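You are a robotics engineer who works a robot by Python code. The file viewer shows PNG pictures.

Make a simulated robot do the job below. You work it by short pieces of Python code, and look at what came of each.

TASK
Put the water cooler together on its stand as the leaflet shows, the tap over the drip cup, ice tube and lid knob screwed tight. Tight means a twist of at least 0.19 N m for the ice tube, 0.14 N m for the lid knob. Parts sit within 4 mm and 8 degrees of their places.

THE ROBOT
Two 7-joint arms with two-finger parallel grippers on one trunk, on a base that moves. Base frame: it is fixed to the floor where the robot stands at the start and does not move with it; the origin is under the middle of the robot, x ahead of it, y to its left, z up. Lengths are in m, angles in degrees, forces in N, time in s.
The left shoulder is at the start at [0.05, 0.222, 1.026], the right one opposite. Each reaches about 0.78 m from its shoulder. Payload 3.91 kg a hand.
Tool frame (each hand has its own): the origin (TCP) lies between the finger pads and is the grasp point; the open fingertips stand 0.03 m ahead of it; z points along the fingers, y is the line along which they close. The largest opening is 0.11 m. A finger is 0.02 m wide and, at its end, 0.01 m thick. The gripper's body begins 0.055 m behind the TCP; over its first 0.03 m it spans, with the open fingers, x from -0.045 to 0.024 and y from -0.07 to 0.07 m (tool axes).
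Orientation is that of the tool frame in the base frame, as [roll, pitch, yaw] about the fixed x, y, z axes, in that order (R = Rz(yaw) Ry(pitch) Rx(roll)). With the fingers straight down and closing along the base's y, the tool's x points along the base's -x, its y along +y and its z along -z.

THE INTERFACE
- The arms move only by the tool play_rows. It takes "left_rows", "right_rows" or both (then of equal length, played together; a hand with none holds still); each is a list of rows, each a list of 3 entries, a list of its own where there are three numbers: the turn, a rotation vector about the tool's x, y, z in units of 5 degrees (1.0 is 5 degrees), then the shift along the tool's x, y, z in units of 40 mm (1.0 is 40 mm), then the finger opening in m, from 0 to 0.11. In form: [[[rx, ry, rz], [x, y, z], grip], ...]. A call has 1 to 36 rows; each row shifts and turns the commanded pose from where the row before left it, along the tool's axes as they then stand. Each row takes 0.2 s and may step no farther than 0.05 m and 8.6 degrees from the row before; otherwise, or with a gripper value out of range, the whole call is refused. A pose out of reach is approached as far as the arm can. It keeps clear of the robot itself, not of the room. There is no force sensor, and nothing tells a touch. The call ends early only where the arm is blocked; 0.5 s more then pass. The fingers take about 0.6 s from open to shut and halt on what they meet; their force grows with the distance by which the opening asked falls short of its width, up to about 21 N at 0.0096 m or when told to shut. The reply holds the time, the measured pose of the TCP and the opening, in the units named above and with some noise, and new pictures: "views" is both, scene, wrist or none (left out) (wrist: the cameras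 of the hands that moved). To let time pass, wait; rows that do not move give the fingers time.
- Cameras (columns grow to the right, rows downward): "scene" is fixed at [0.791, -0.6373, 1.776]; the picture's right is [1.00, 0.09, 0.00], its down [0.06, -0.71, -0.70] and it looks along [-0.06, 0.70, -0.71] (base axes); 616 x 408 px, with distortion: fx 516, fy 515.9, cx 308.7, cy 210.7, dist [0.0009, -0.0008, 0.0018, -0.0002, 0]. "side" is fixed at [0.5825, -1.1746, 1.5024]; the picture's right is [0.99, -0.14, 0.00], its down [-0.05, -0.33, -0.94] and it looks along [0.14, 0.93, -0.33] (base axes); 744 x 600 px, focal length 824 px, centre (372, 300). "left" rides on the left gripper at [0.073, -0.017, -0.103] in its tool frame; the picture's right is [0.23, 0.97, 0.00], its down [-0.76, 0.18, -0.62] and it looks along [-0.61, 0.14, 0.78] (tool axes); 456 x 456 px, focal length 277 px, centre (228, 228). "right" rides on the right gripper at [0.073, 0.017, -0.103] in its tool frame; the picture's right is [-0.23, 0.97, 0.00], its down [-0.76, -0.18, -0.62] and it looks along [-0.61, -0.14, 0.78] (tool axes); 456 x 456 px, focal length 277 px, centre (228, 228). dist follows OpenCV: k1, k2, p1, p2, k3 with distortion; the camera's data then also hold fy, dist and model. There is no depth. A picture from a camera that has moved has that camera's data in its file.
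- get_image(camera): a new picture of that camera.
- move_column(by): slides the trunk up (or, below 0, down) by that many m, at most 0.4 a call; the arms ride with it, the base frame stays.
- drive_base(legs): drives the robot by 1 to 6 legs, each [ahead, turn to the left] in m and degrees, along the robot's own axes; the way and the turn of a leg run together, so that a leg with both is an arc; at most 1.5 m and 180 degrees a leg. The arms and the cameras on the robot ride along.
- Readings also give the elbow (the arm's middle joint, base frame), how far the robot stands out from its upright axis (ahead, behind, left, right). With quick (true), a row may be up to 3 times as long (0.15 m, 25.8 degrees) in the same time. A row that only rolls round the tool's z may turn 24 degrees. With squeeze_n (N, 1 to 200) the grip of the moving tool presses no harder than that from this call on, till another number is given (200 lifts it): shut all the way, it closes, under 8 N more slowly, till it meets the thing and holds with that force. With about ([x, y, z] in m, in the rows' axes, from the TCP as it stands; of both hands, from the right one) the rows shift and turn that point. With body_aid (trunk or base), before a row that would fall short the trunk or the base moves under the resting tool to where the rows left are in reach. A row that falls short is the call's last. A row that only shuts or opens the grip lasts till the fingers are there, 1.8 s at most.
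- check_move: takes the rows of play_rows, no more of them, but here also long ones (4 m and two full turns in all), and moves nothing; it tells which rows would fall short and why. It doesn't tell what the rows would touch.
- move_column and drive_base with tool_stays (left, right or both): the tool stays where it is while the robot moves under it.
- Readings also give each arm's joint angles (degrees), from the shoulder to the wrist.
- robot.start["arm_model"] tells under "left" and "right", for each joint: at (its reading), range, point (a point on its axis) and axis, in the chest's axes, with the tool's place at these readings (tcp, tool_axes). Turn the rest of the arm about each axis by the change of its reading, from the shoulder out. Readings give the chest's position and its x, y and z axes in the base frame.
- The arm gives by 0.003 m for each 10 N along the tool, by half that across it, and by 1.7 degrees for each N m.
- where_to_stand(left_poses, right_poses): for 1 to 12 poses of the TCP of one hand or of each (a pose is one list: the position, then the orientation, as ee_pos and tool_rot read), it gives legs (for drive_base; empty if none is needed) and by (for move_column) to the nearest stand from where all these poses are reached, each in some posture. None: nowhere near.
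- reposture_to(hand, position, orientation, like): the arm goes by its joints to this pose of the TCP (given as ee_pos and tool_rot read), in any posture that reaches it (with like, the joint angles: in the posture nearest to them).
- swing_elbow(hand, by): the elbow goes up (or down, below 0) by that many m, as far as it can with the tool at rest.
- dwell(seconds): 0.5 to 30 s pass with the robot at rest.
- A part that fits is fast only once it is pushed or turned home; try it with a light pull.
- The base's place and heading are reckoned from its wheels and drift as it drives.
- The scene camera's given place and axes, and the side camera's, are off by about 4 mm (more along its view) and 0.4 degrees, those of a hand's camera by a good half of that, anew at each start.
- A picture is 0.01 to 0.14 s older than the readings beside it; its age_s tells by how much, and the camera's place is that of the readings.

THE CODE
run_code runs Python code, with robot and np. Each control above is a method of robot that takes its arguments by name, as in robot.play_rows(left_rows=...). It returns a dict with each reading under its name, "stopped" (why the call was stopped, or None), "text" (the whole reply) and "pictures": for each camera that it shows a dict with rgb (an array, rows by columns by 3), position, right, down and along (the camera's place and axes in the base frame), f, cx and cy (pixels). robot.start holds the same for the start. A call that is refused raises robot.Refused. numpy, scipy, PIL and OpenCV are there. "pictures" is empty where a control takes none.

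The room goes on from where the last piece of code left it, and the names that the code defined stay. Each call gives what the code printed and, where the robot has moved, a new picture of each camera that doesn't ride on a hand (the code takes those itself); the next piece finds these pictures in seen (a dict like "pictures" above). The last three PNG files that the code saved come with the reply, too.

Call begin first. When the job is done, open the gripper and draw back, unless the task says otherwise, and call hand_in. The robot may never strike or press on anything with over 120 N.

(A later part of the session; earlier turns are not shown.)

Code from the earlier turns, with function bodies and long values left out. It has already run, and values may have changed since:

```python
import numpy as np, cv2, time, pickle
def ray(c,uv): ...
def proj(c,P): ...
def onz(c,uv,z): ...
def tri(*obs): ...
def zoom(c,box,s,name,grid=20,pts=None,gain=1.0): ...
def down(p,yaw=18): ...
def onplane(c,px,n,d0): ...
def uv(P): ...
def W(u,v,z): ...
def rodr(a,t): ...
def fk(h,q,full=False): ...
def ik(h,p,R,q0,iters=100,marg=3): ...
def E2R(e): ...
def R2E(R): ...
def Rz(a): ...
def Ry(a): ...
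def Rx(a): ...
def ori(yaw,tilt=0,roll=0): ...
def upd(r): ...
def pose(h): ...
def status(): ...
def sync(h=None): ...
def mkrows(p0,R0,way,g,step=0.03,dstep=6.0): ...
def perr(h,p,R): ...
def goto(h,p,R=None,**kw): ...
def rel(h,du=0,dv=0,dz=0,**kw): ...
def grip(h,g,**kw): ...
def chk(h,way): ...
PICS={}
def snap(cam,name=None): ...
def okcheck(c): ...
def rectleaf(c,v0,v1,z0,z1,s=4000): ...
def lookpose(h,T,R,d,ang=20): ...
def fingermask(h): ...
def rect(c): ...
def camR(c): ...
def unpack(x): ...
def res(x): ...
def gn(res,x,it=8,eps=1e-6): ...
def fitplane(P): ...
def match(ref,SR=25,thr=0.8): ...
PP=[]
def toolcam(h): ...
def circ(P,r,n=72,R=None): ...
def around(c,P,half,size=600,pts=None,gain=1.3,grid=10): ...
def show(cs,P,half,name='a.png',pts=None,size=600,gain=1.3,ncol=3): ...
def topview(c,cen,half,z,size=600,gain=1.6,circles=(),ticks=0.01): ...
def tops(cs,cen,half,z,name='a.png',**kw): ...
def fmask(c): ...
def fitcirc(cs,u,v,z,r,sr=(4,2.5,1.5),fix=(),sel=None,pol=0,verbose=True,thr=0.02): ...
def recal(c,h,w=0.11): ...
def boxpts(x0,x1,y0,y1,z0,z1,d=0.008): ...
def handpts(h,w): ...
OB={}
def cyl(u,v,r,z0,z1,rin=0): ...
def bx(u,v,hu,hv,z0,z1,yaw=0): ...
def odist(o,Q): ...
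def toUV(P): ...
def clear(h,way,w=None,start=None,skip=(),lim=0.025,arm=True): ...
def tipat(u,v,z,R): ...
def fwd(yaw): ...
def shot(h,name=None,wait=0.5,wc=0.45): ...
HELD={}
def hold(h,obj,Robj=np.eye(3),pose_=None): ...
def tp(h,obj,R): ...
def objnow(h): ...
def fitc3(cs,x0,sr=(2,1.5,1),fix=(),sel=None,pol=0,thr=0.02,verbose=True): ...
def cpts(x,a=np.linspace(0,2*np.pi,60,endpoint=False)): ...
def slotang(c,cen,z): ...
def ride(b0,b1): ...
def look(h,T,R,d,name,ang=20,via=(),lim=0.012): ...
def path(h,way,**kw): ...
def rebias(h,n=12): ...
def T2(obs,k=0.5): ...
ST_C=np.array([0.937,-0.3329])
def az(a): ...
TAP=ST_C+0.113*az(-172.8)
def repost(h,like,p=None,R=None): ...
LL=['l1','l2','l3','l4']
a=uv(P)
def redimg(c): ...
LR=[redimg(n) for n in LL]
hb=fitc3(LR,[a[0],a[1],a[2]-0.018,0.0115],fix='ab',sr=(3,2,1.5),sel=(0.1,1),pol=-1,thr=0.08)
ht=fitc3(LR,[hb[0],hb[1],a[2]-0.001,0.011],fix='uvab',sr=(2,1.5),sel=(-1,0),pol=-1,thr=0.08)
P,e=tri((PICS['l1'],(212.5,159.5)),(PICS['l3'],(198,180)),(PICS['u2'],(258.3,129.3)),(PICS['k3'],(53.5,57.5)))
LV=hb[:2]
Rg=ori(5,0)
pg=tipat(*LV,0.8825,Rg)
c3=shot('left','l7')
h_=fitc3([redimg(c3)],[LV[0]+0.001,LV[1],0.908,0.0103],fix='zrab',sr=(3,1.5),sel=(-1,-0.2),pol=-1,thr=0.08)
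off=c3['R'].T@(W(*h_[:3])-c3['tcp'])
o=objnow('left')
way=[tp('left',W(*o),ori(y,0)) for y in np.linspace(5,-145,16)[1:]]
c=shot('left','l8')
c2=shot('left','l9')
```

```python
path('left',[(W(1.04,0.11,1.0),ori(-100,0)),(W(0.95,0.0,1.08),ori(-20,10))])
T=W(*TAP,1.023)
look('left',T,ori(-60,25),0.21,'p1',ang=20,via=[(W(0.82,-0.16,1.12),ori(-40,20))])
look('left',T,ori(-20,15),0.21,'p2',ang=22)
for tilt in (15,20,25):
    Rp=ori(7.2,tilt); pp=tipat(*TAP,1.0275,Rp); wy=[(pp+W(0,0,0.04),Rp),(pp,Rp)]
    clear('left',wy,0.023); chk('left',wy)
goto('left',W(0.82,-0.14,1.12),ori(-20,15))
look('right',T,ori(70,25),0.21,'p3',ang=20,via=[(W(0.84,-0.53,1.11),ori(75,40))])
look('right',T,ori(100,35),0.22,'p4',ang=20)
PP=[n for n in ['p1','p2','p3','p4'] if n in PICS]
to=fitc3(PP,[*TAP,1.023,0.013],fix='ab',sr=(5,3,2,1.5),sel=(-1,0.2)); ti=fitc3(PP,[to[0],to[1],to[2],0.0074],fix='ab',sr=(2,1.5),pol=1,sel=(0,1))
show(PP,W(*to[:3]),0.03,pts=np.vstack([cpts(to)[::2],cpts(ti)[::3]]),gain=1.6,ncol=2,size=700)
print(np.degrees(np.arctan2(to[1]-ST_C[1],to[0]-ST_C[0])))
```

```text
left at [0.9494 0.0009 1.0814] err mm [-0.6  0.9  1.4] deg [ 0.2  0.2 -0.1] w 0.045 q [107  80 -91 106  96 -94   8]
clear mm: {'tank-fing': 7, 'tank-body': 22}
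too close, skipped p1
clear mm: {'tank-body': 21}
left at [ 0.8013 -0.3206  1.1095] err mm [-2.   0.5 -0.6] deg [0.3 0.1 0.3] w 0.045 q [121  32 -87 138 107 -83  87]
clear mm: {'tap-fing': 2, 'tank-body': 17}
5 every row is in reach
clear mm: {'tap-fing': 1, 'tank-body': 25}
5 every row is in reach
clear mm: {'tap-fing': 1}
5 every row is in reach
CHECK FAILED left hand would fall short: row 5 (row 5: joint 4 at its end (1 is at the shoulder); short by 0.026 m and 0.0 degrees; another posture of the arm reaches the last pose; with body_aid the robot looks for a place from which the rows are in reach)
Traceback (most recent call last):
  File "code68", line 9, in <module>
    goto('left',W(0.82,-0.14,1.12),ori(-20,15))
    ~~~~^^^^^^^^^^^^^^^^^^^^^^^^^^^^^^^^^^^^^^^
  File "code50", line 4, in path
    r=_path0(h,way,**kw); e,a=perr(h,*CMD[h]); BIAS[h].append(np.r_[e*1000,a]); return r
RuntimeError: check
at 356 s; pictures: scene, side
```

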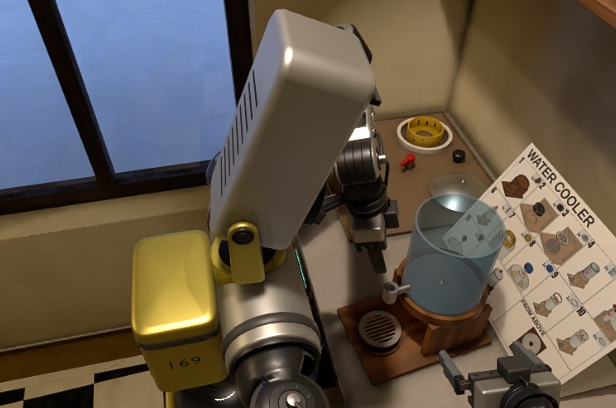

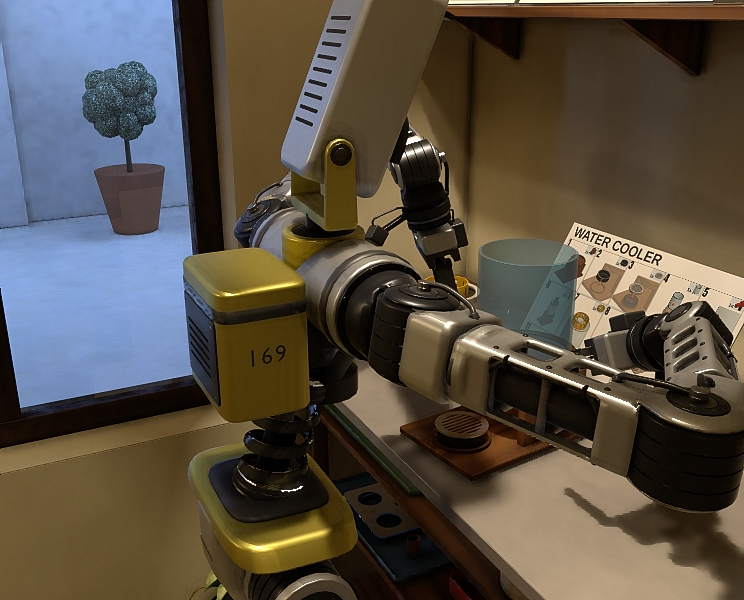

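```python
wy=[(W(0.82,-0.26,1.12),ori(-20,10)),(W(0.875,-0.17,1.12),ori(-10,5)),(W(0.9,-0.05,1.12),ori(0,5))]
clear('left',wy); path('left',wy)
T=W(*TAP,1.023)
look('right',T,ori(60,25),0.21,'p3',ang=20,via=[(W(0.84,-0.53,1.11),ori(75,40))])
look('right',T,ori(85,35),0.23,'p4',ang=20)
look('right',T,ori(30,15),0.21,'p5',ang=22)
PP=[n for n in ['p2','p3','p4','p5'] if n in PICS]
to=fitc3(PP,[*TAP,1.023,0.013],fix='ab',sr=(5,3,2,1.5),sel=(-1,0.2)); ti=fitc3(PP,[to[0],to[1],to[2],0.0074],fix='ab',sr=(2,1.5),pol=1,sel=(0,1))
show(PP,W(*to[:3]),0.03,pts=np.vstack([cpts(to)[::2],cpts(ti)[::3]]),gain=1.6,ncol=2,size=700)
print(np.degrees(np.arctan2(to[1]-ST_C[1],to[0]-ST_C[0])))
```

```text
clear mm: {}
left at [ 0.9029 -0.0502  1.1191] err mm [ 2.9 -0.2 -0.9] deg [-0.2  0.  -0.1] w 0.045 q [ 114   77  -90  116  102 -105   42]
clear mm: {'tank-fing': 11}
too close, skipped p3
clear mm: {'tank-fing': -1}
too close, skipped p4
clear mm: {}
right at [ 0.8083 -0.3772  1.111 ] err mm [ 0.2 -0.8  0.9] deg [-0.  -0.3 -0.3] w 0.11 q [121  17 -88 127 106 -78  80]
circle uvzr [ 0.8263 -0.35    1.0145  0.0154] tilt deg [0. 0.] n [61, 71] mad 0.41
circle uvzr [ 0.827  -0.3493  1.02    0.0094] tilt deg [0. 0.] n [63, 43] mad 0.27
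-171.20589369176113
at 362 s; pictures: scene, side, a.png
```

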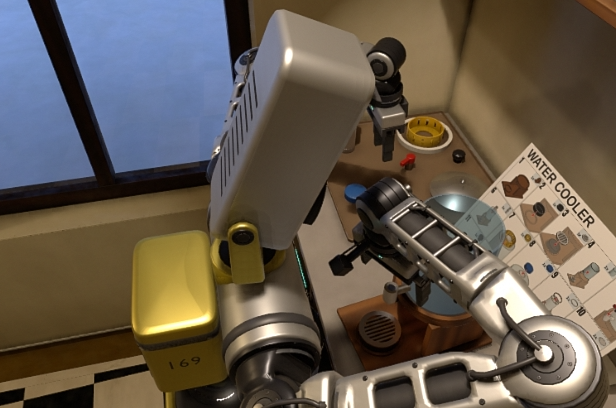

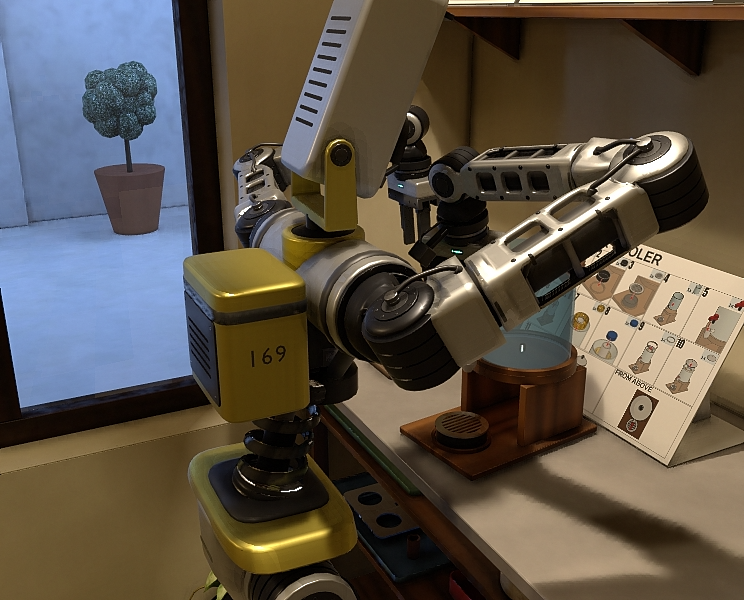

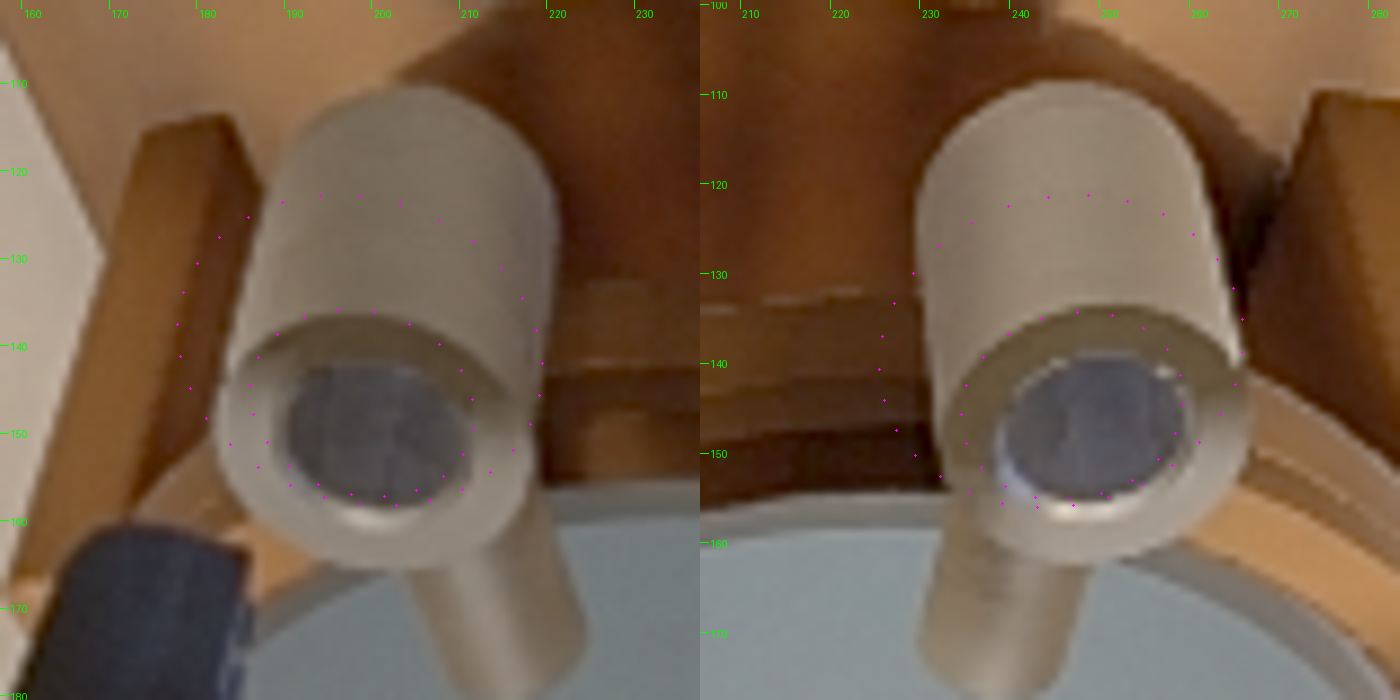

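```python
rel('right',dv=-0.03,du=-0.005); grip('right',0.06)
look('right',T,ori(65,35),0.24,'p3',ang=20)
P,e=tri((PICS['p2'],(200.5,150.6)),(PICS['p5'],(249.7,147.7))); a=uv(P); print(a,e)
PP=[n for n in ['p2','p3','p5'] if n in PICS]
to=fitc3(PP,[*a,0.013],fix='ab',sr=(2,1.5,1)); ti=fitc3(PP,[to[0],to[1],to[2]-0.0005,0.0075],fix='ab',sr=(1.5,1),pol=1)
show(PP,W(*to[:3]),0.03,pts=np.vstack([cpts(to)[::2],cpts(ti)[::3]]),gain=1.6)
print(np.degrees(np.arctan2(to[1]-ST_C[1],to[0]-ST_C[0])))
for n in PP: fitc3([n],to,fix='zrab',sr=(1.5,1)); print(PICS[n]['dev'])
```

```text
right at [ 0.8042 -0.4075  1.1095] err mm [ 1.1 -1.1 -0.6] deg [ 0.2 -0.3 -0.2] w 0.11 q [121  24 -88 132 106 -79  79]
right width 0.0602
clear mm: {}
right at [ 0.8077 -0.425   1.1182] err mm [ 0.2 -0.3  0. ] deg [0.  0.3 0.4] w 0.0602 q [110  46 -81 144  96 -64  38]
[ 0.8267 -0.3478  1.0238] [array([-0.1, -0.8]), array([-0.1,  0.7])]
circle uvzr [ 0.8267 -0.3478  1.0242  0.013 ] tilt deg [0. 0.] n [66, 82, 148] mad 0.31
circle uvzr [ 0.8265 -0.3479  1.0234  0.0072] tilt deg [0. 0.] n [68, 56, 154] mad 0.17
-172.31296807603565
circle uvzr [ 0.8283 -0.3482  1.0242  0.013 ] tilt deg [0. 0.] n [134] mad 0.14
[-1.1  1.5 -1.7]
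circle uvzr [ 0.8249 -0.3484  1.0242  0.013 ] tilt deg [0. 0.] n [118] mad 0.24
[ 1.  -0.   0.6]
circle uvzr [ 0.8267 -0.3478  1.0242  0.013 ] tilt deg [0. 0.] n [148] mad 0.15
[ 0.2 -0.4  1. ]
at 367 s; pictures: scene, side, a.png
```

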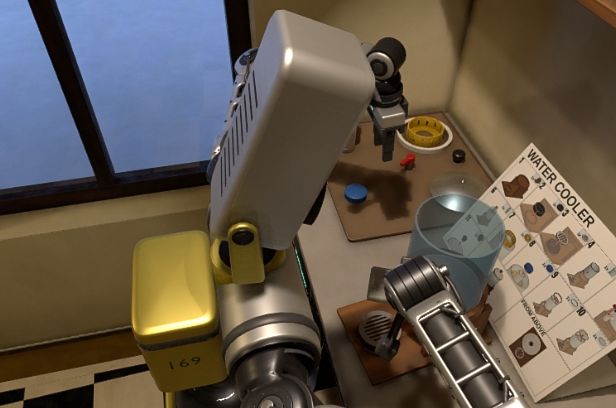

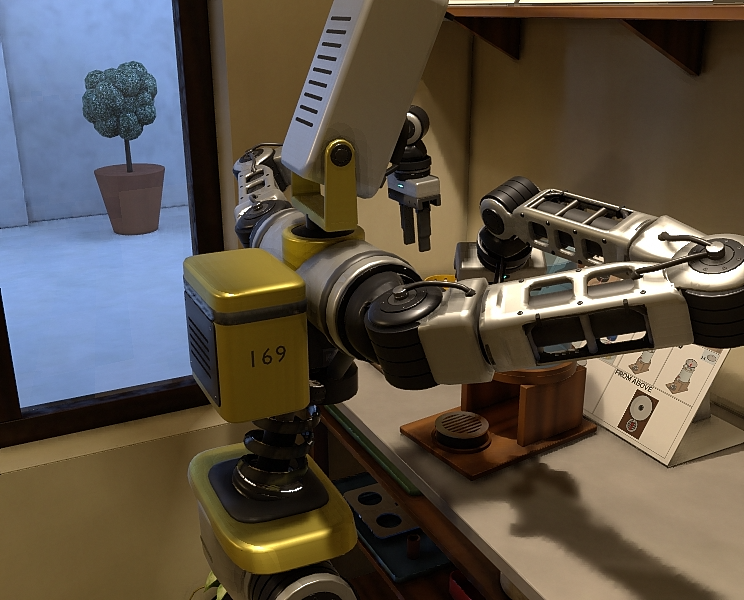

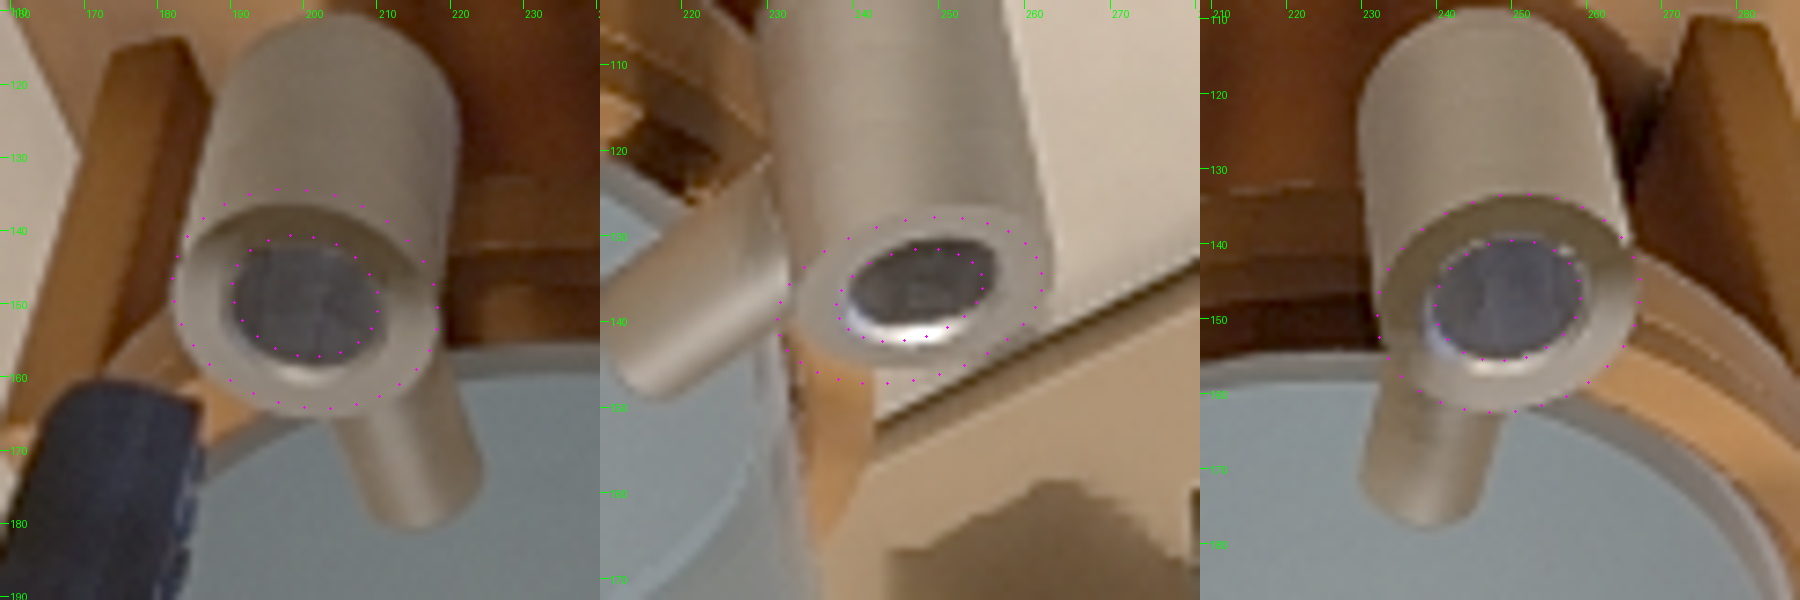

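```python
TAP=np.array([0.8262,-0.3479]); OB['tap']=cyl(*TAP,0.0135,0.98,1.024)
grip('right',0.08)
rel('right',dv=-0.06)
look('right',W(*TAP,1.03),ori(92,62),0.27,'p6',ang=22)
del OB['lever']
Rg=ori(31,22); pg=tipat(*LV,0.886,Rg)+0.0015*fwd(31)
wy=[(W(1.0,0.09,1.0),Rg),(pg+W(0,0,0.035)-0.01*fwd(31),Rg)]
clear('left',wy+[(pg,Rg)]); path('left',wy,g=0.045); rebias('left',10)
c=shot('left','l10'); print(c['dev']); h_=fitc3([redimg(c)],[*LV,0.8802,0.0113],fix='zrab',sr=(3,1.5),sel=(0.1,1),pol=-1,thr=0.08)
tops([c],LV,0.045,0.897,'a.png',size=800,circles=[(*LV,0.011)])
zoom(PICS['p6'],(0,0,456,300),3,'b.png',pts=proj(PICS['p6'],cpts([*TAP,1.024,0.013])))
```

```text
right width 0.08
CHECK FAILED right hand would fall short: row 1, 2 (row 1: joint 4 at its end (1 is at the shoulder); short by 0.031 m and 0.0 degrees; the last pose is in reach with the trunk moved by -0.05 m; with body_aid the robot looks for a place from which the rows are in reach)
Traceback (most recent call last):
  File "code71", line 4, in <module>
    rel('right',dv=-0.06)
    ~~~^^^^^^^^^^^^^^^^^^
  File "code50", line 4, in path
    r=_path0(h,way,**kw); e,a=perr(h,*CMD[h]); BIAS[h].append(np.r_[e*1000,a]); return r
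RuntimeError: check
at 368 s; pictures: scene, side
```

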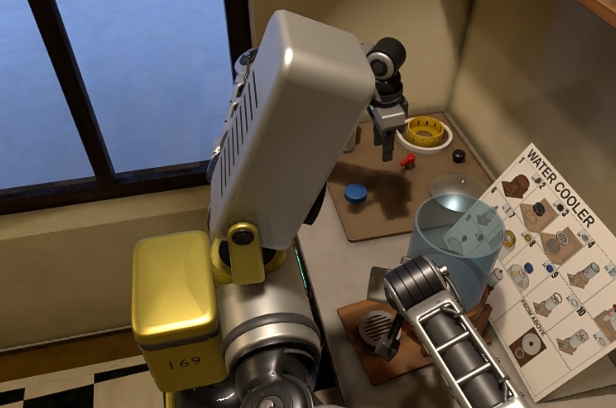

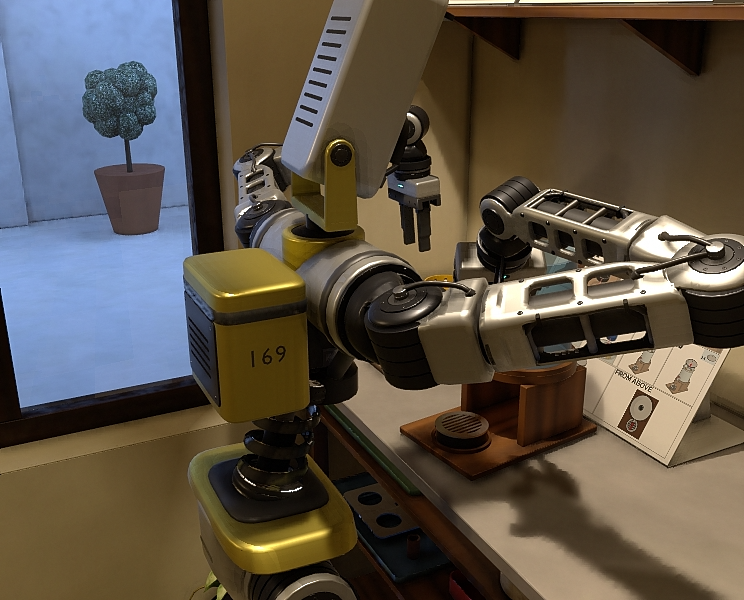

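```python
look('right',W(*TAP,1.03),ori(100,62),0.27,'p6',ang=22,via=[(W(0.825,-0.455,1.115),ori(85,35))])
del OB['lever']
Rg=ori(31,22); pg=tipat(*LV,0.886,Rg)+0.0015*fwd(31)
wy=[(W(1.0,0.09,1.0),Rg),(pg+W(0,0,0.035)-0.01*fwd(31),Rg)]
clear('left',wy+[(pg,Rg)]); path('left',wy,g=0.045); rebias('left',10)
c=shot('left','l10'); print(c['dev']); h_=fitc3([redimg(c)],[*LV,0.8802,0.0113],fix='zrab',sr=(3,1.5),sel=(0.1,1),pol=-1,thr=0.08)
tops([c],LV,0.045,0.897,'a.png',size=800,circles=[(*LV,0.011)])
zoom(PICS['p6'],(0,0,456,300),3,'b.png',pts=proj(PICS['p6'],cpts([*TAP,1.024,0.013])))
```

```text
clear mm: {}
right at [ 0.8678 -0.4844  1.0736] err mm [-0.   1.7 -0.7] deg [ 0.2 -0.1 -0.3] w 0.08 q [ 73  67 -74 124 135 -53 -61]
clear mm: {}
left at [1.0514 0.1336 0.9485] err mm [-1.2  1.1 -0.3] deg [-0.   0.1 -0.1] w 0.045 q [  91   71 -103   77   78  -62   43]
rebias left 10 [-0.79  0.35 -0.19  0.11  0.12 -0.06] sd [1.43 0.56 0.94 0.14 0.04 0.14]
[-0.2  0.5 -0.7]
circle uvzr [1.0702 0.1425 0.8802 0.0113] tilt deg [0. 0.] n [44] mad 0.25
at 374 s; pictures: scene, side, a.png, b.png
```

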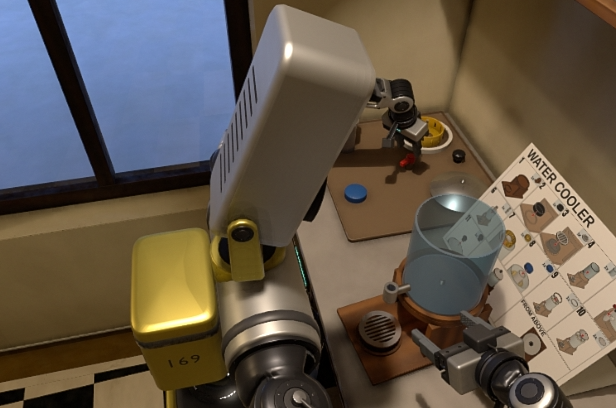

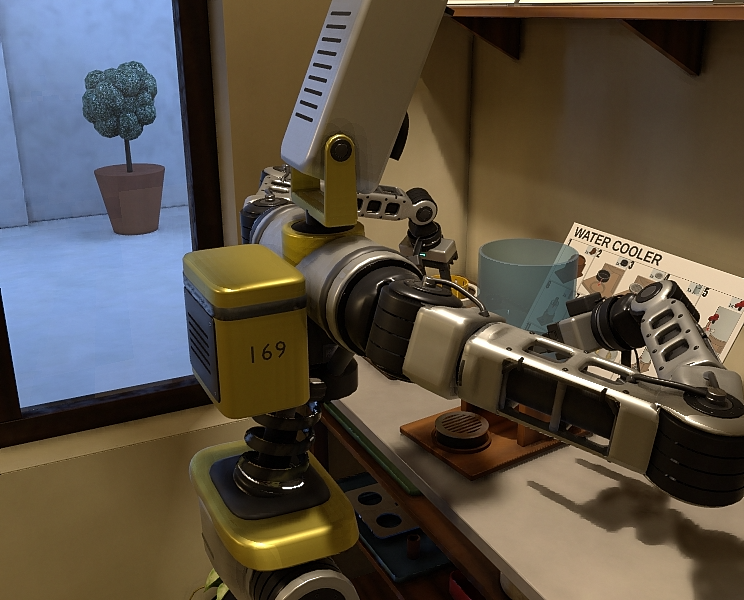

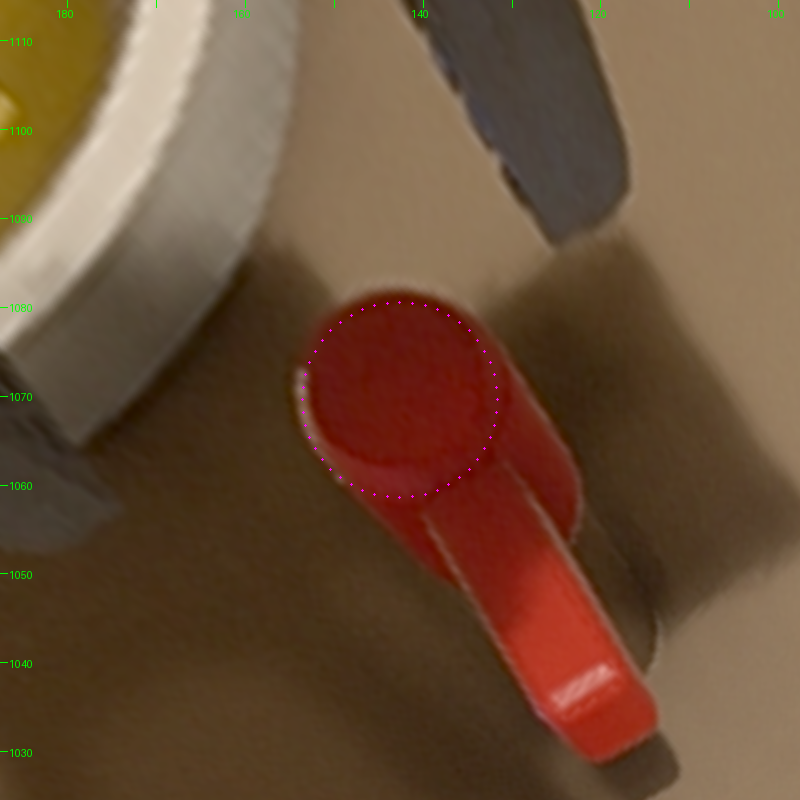

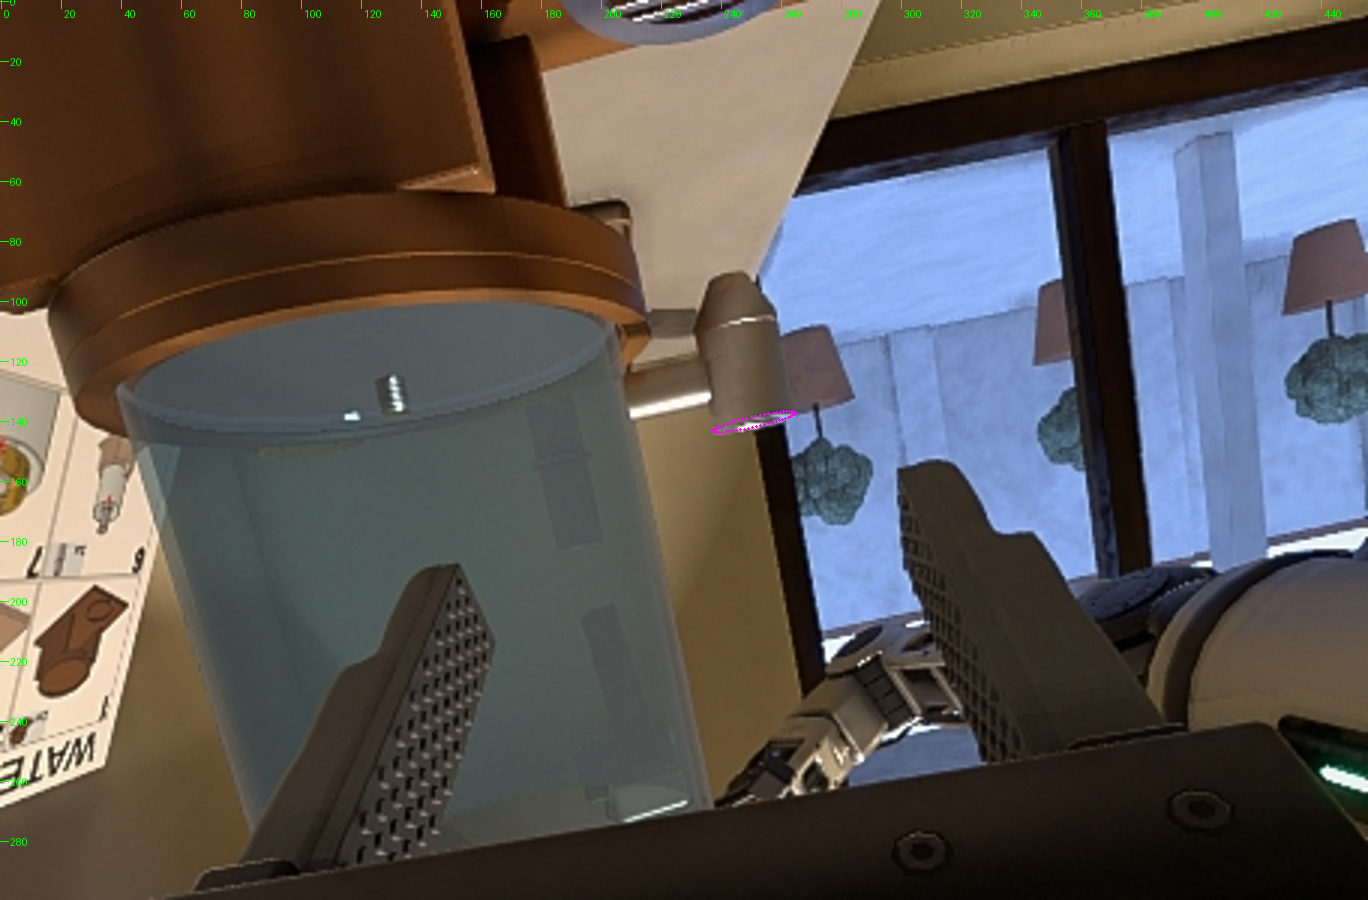

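```python
LV2=np.array([1.0703,0.1425]); pg=tipat(*LV2,0.886,Rg)+0.0015*fwd(31)
path('left',[(pg+W(0,0,0.02),Rg),(pg,Rg)],step=0.008)
grip('left',0.028); grip('left',0.0,squeeze_n=200)
hold('left',W(*LV2,0.8802))
rel('left',dz=0.045,step=0.005)
c=shot('left','l11'); print(c['dev'])
o=objnow('left')
h_=fitc3([redimg(c)],[o[0],o[1],o[2],0.0113],fix='zrab',sr=(3,1.5),sel=(0.1,1),pol=-1,thr=0.08)
h2=fitc3([redimg(c)],[o[0],o[1],o[2]+0.0178,0.0103],fix='zrab',sr=(3,1.5),sel=(-1,-0.1),pol=-1,thr=0.08)
show([c],W(*o),0.045,'a.png',size=900,pts=np.vstack([cpts([*o,0.0113])[::2],cpts([o[0],o[1],o[2]+0.0178,0.0103])[::2],cpts([*LV,0.880,0.011])[::2]]),gain=1.8)
tops([c],o[:2],0.045,o[2]+0.0168,'b.png',size=800,circles=[(*o[:2],0.011)])
OB['holder']=cyl(*LV,0.012,0.85,0.881)
```

```text
left at [1.0619 0.1364 0.9137] err mm [-0.  -1.  -0.1] deg [-0.   0.1 -0.1] w 0.045 q [  86   67 -103   72   79  -57   42]
left width 0.0279
left width 0.0228
left at [1.063  0.1365 0.9588] err mm [ 1.1 -1.  -0. ] deg [-0.1 -0.1 -0.1] w 0.0228 q [  91   69 -100   74   79  -63   40]
[ 0.7 -0.2 -0.5]
circle uvzr [1.0708 0.1426 0.9252 0.0113] tilt deg [0. 0.] n [24] mad 0.15
circle uvzr [1.0708 0.1422 0.943  0.0103] tilt deg [0. 0.] n [48] mad 0.1
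at 380 s; pictures: scene, side, a.png, b.png
```

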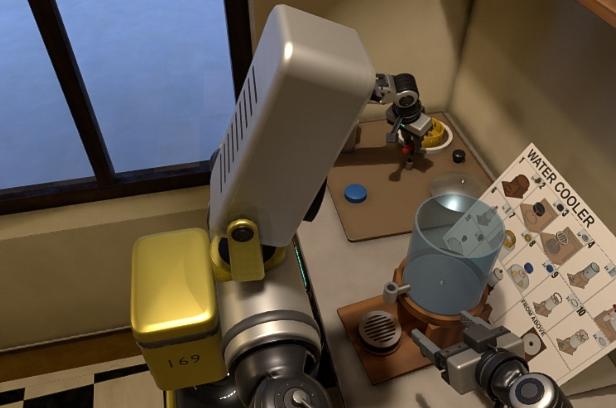

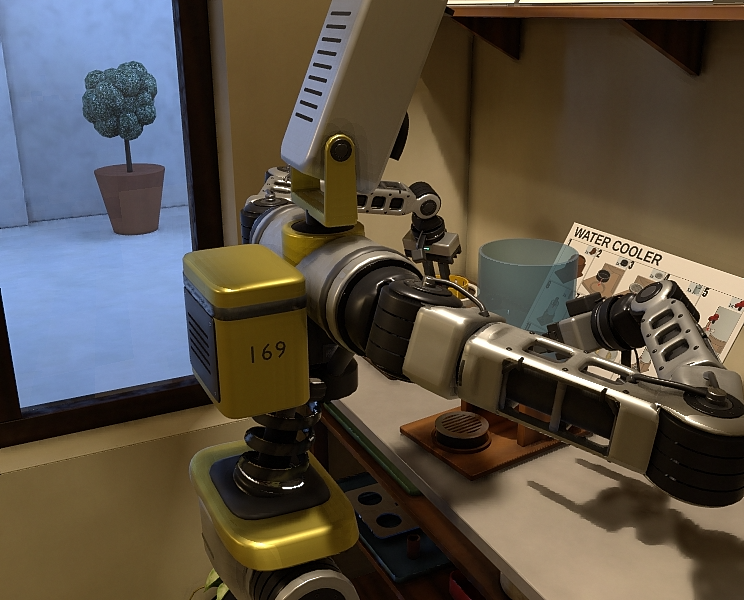

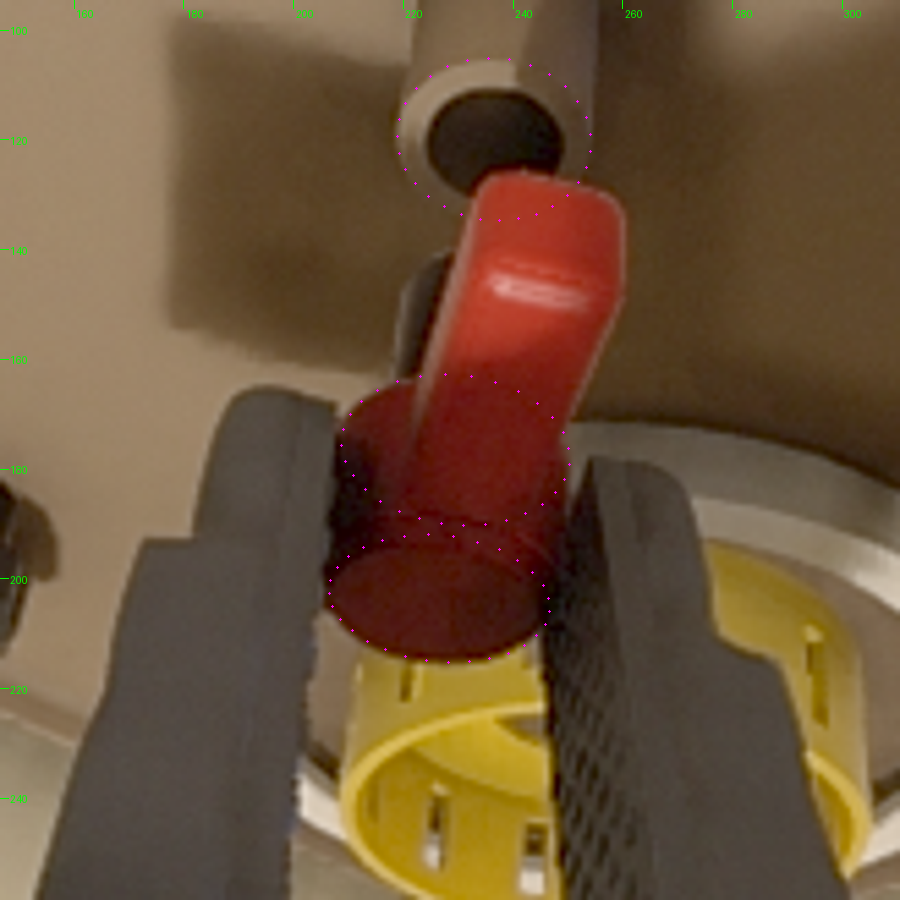

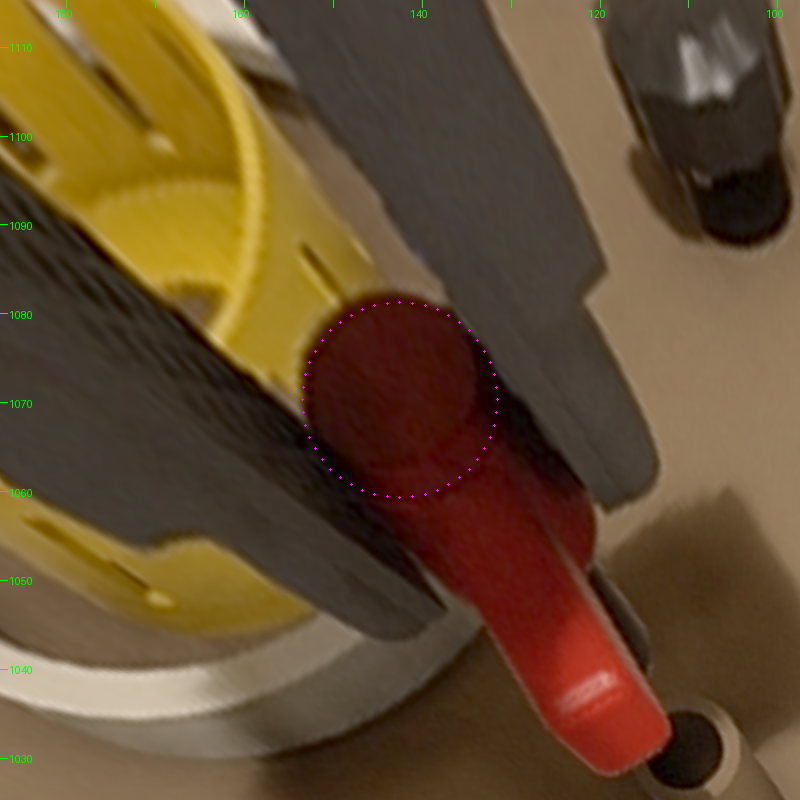

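```python
Rp=ori(6.5,22)
wy=[(W(1.0,0.07,1.06),Rg),(W(0.90,-0.08,1.13),ori(10,22)),(W(0.875,-0.18,1.13),Rp),(W(0.828,-0.26,1.125),Rp),tp('left',W(*TAP,1.075),Rp),tp('left',W(*TAP,1.052),Rp)]
clear('left',wy,0.023); path('left',wy[:-1],step=0.025); path('left',wy[-1:],step=0.008)
c=shot('left','p7'); r1=shot('right','p8'); print(c['dev'],r1['dev'])
pp_=np.vstack([cpts([*TAP,1.024,0.013])[::2],cpts([*TAP,1.052,0.0113])[::2],cpts([*TAP,1.030,0.0065])[::3]])
show([c,r1],W(*TAP,1.04),0.04,pts=pp_,size=900,gain=1.6)
```

```text
clear mm: {'tank-fing': 17}
left at [ 0.8139 -0.3495  1.1076] err mm [-2.7 -0.5 -1. ] deg [-0.1 -0.2  0.1] w 0.0228 q [119  19 -87 134 100 -91 121]
left at [ 0.8152 -0.3491  1.085 ] err mm [-1.4 -0.1 -0.6] deg [-0.1 -0.3 -0.1] w 0.0228 q [118  19 -89 135  97 -90 123]
[-0.4  0.4 -1.1] [-0.4  1.3 -0.8]
at 388 s; pictures: scene, side, a.png
```

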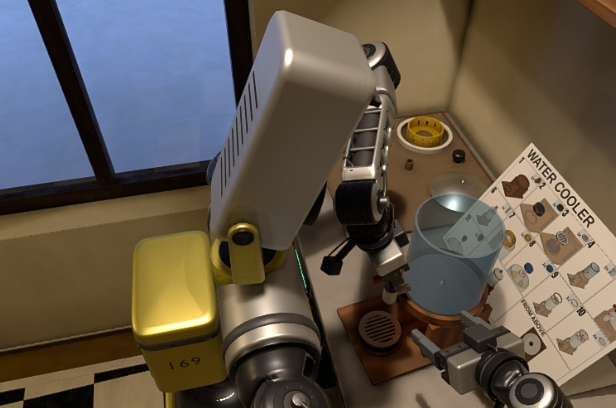

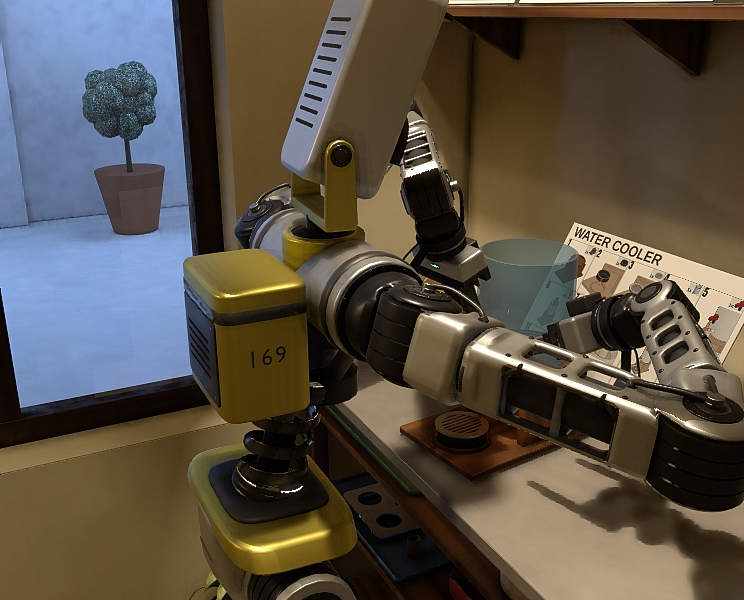

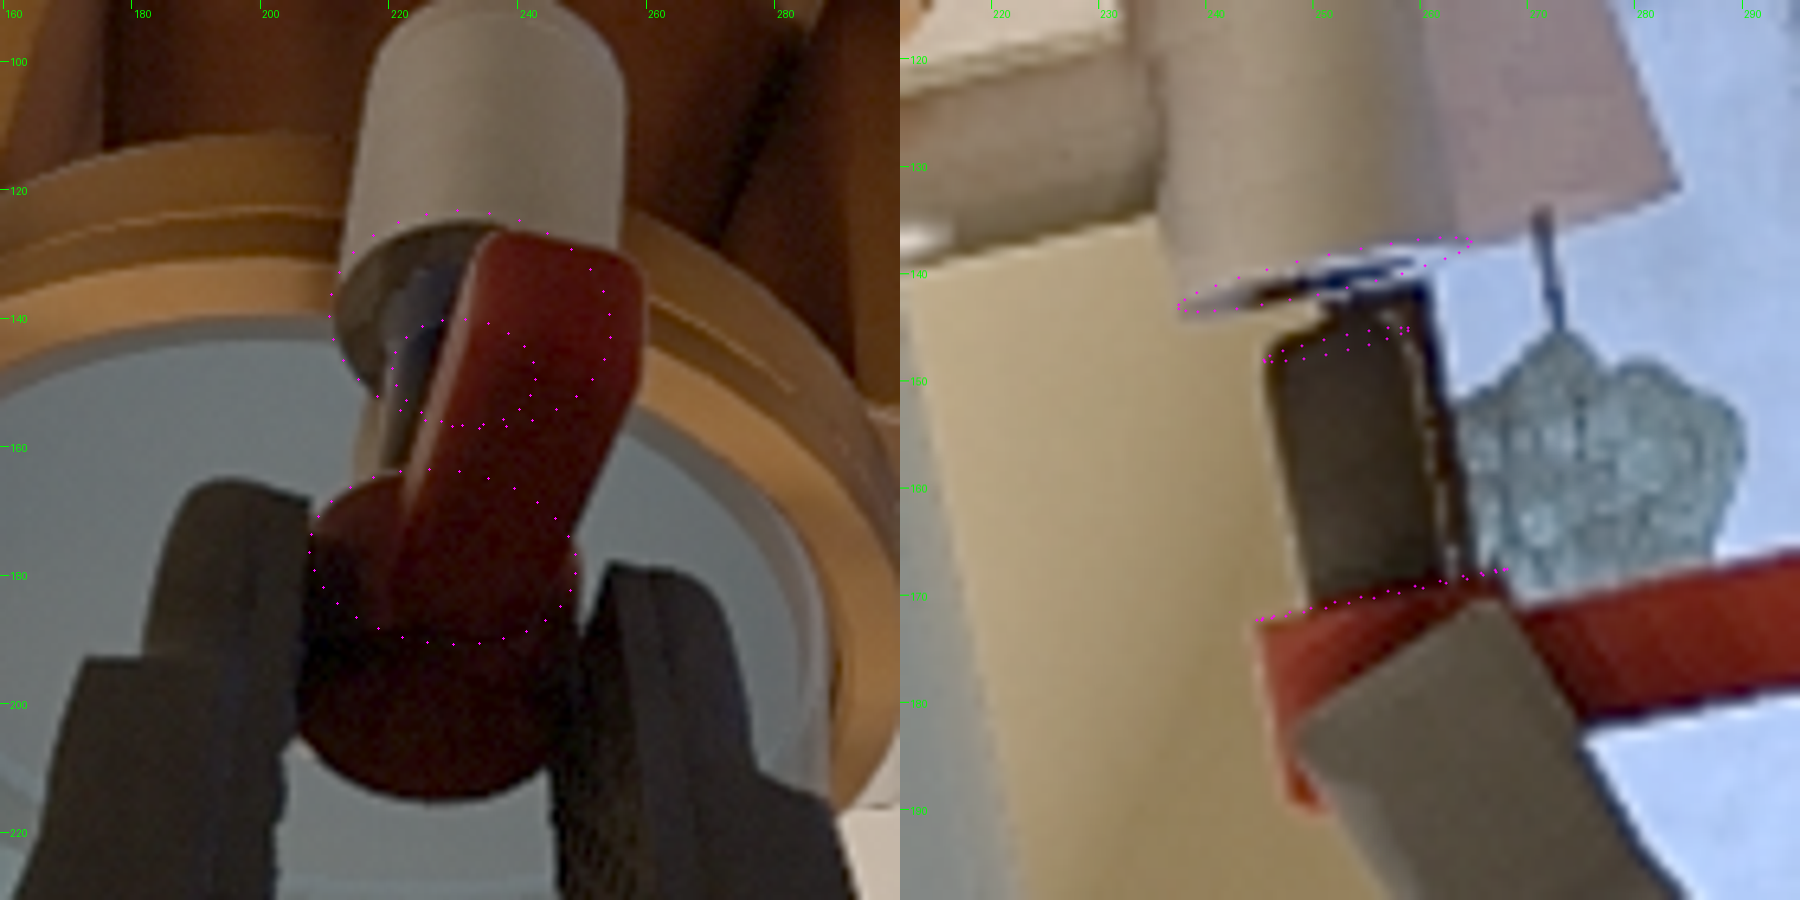

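```python
C_=TAP+[0.0005,0.0003]
path('left',[tp('left',W(*C_,1.051),Rp),tp('left',W(*C_,1.040),Rp)],step=0.002)
r1=shot('right','p9'); c=shot('left'); print(c['dev'])
path('left',[tp('left',W(*C_,1.030),Rp)],step=0.002)
r2=shot('right','p10'); c=shot('left'); print(c['dev'])
show(['p8','p9','p10'],W(*TAP,1.03),0.04,pts=cpts([*TAP,1.024,0.013])[::2],gain=1.4)
```

```text
left at [ 0.8169 -0.3487  1.0741] err mm [-0.2  0.   0.5] deg [-0.1 -0.2 -0.1] w 0.0228 q [116  18 -91 136  94 -90 124]
[0.7 0.9 0.2]
left at [ 0.8159 -0.3476  1.065 ] err mm [-1.1  1.1  1.4] deg [-0.2 -0.2 -0.1] w 0.0228 q [116  18 -92 136  93 -89 125]
[-1.4  1.   0.9]
at 393 s; pictures: scene, side, a.png
```

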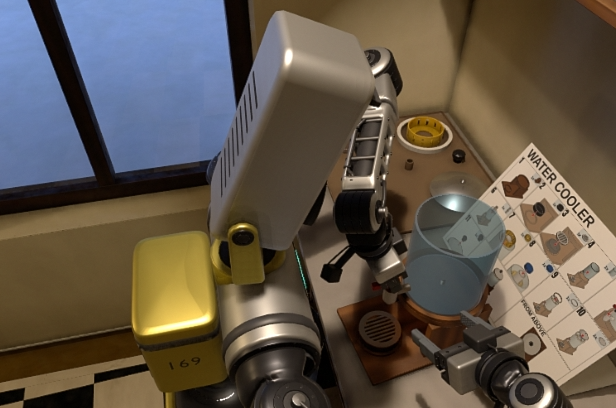

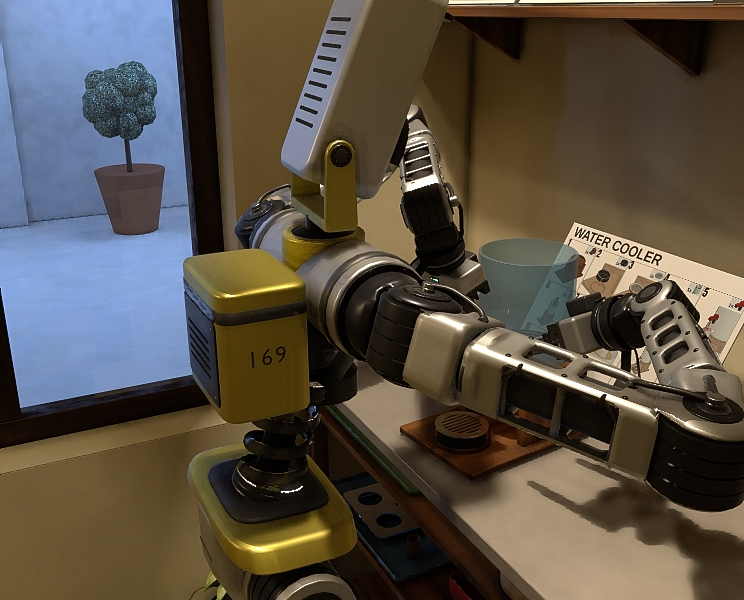

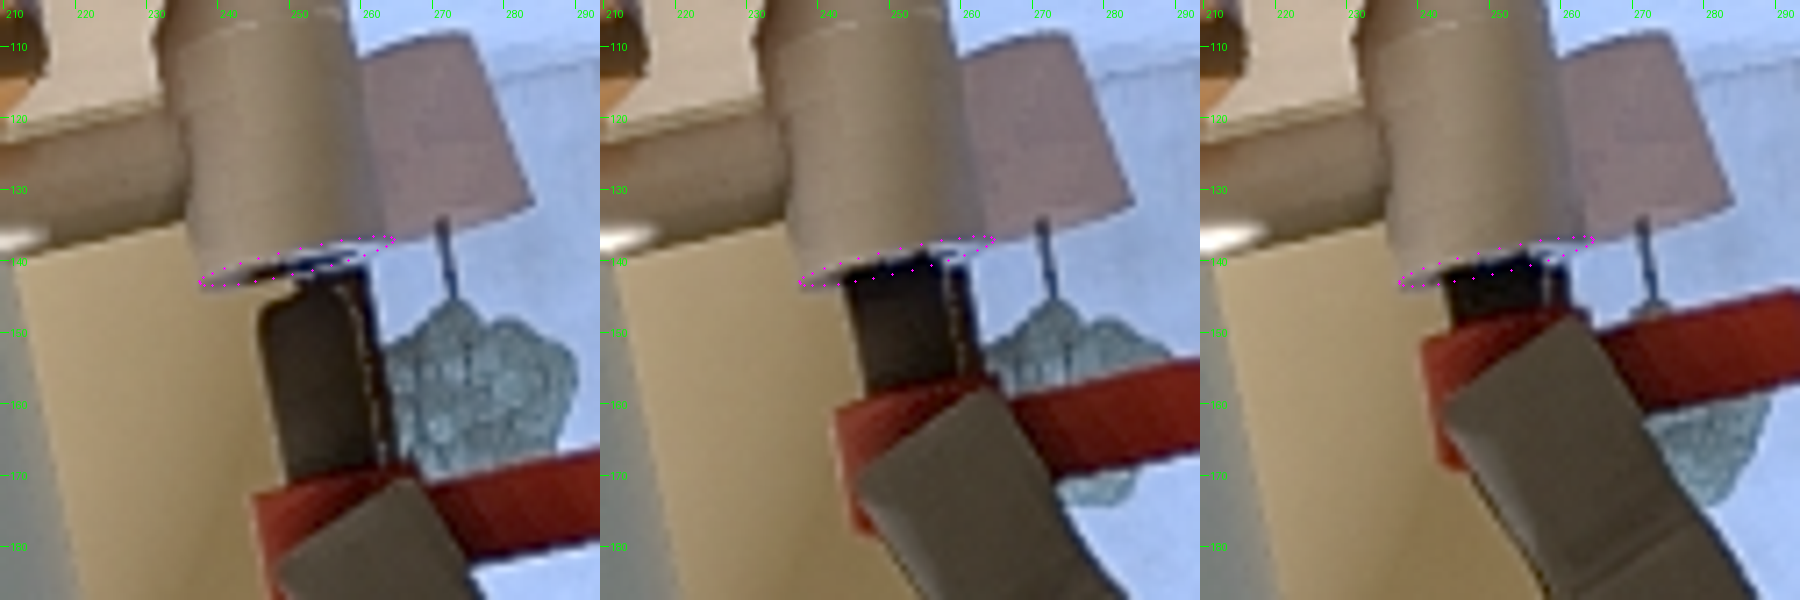

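```python
ims=[]
for z_ in (1.026,1.0235,1.022):
    path('left',[tp('left',W(*C_,z_),Rp)],step=0.0015)
    ims.append(shot('right')); c=shot('left'); print(c['dev'])
show(ims,W(*TAP,1.03),0.04,pts=cpts([*TAP,1.024,0.013])[::2],gain=1.4)
show([PICS['p8']]+ims[1:],W(0.92,-0.335,1.02),0.12,'b.png',gain=1.4)
```

```text
left at [ 0.8164 -0.3465  1.0596] err mm [-0.6  2.2 -0. ] deg [-0.2 -0.2 -0.1] w 0.0228 q [115  18 -93 137  92 -89 125]
[0.1 1.6 0. ]
left at [ 0.8175 -0.3494  1.0574] err mm [ 0.4 -0.7  0.3] deg [-0.1 -0.2 -0.1] w 0.0228 q [115  18 -93 136  91 -89 125]
[ 0.4 -0.5  0.2]
left at [ 0.8174 -0.3493  1.0572] err mm [ 0.4 -0.6  1.6] deg [-0.2 -0.3 -0.1] w 0.0228 q [115  18 -93 136  91 -89 125]
[ 0.4 -0.   1.9]
at 398 s; pictures: scene, side, a.png, b.png
```

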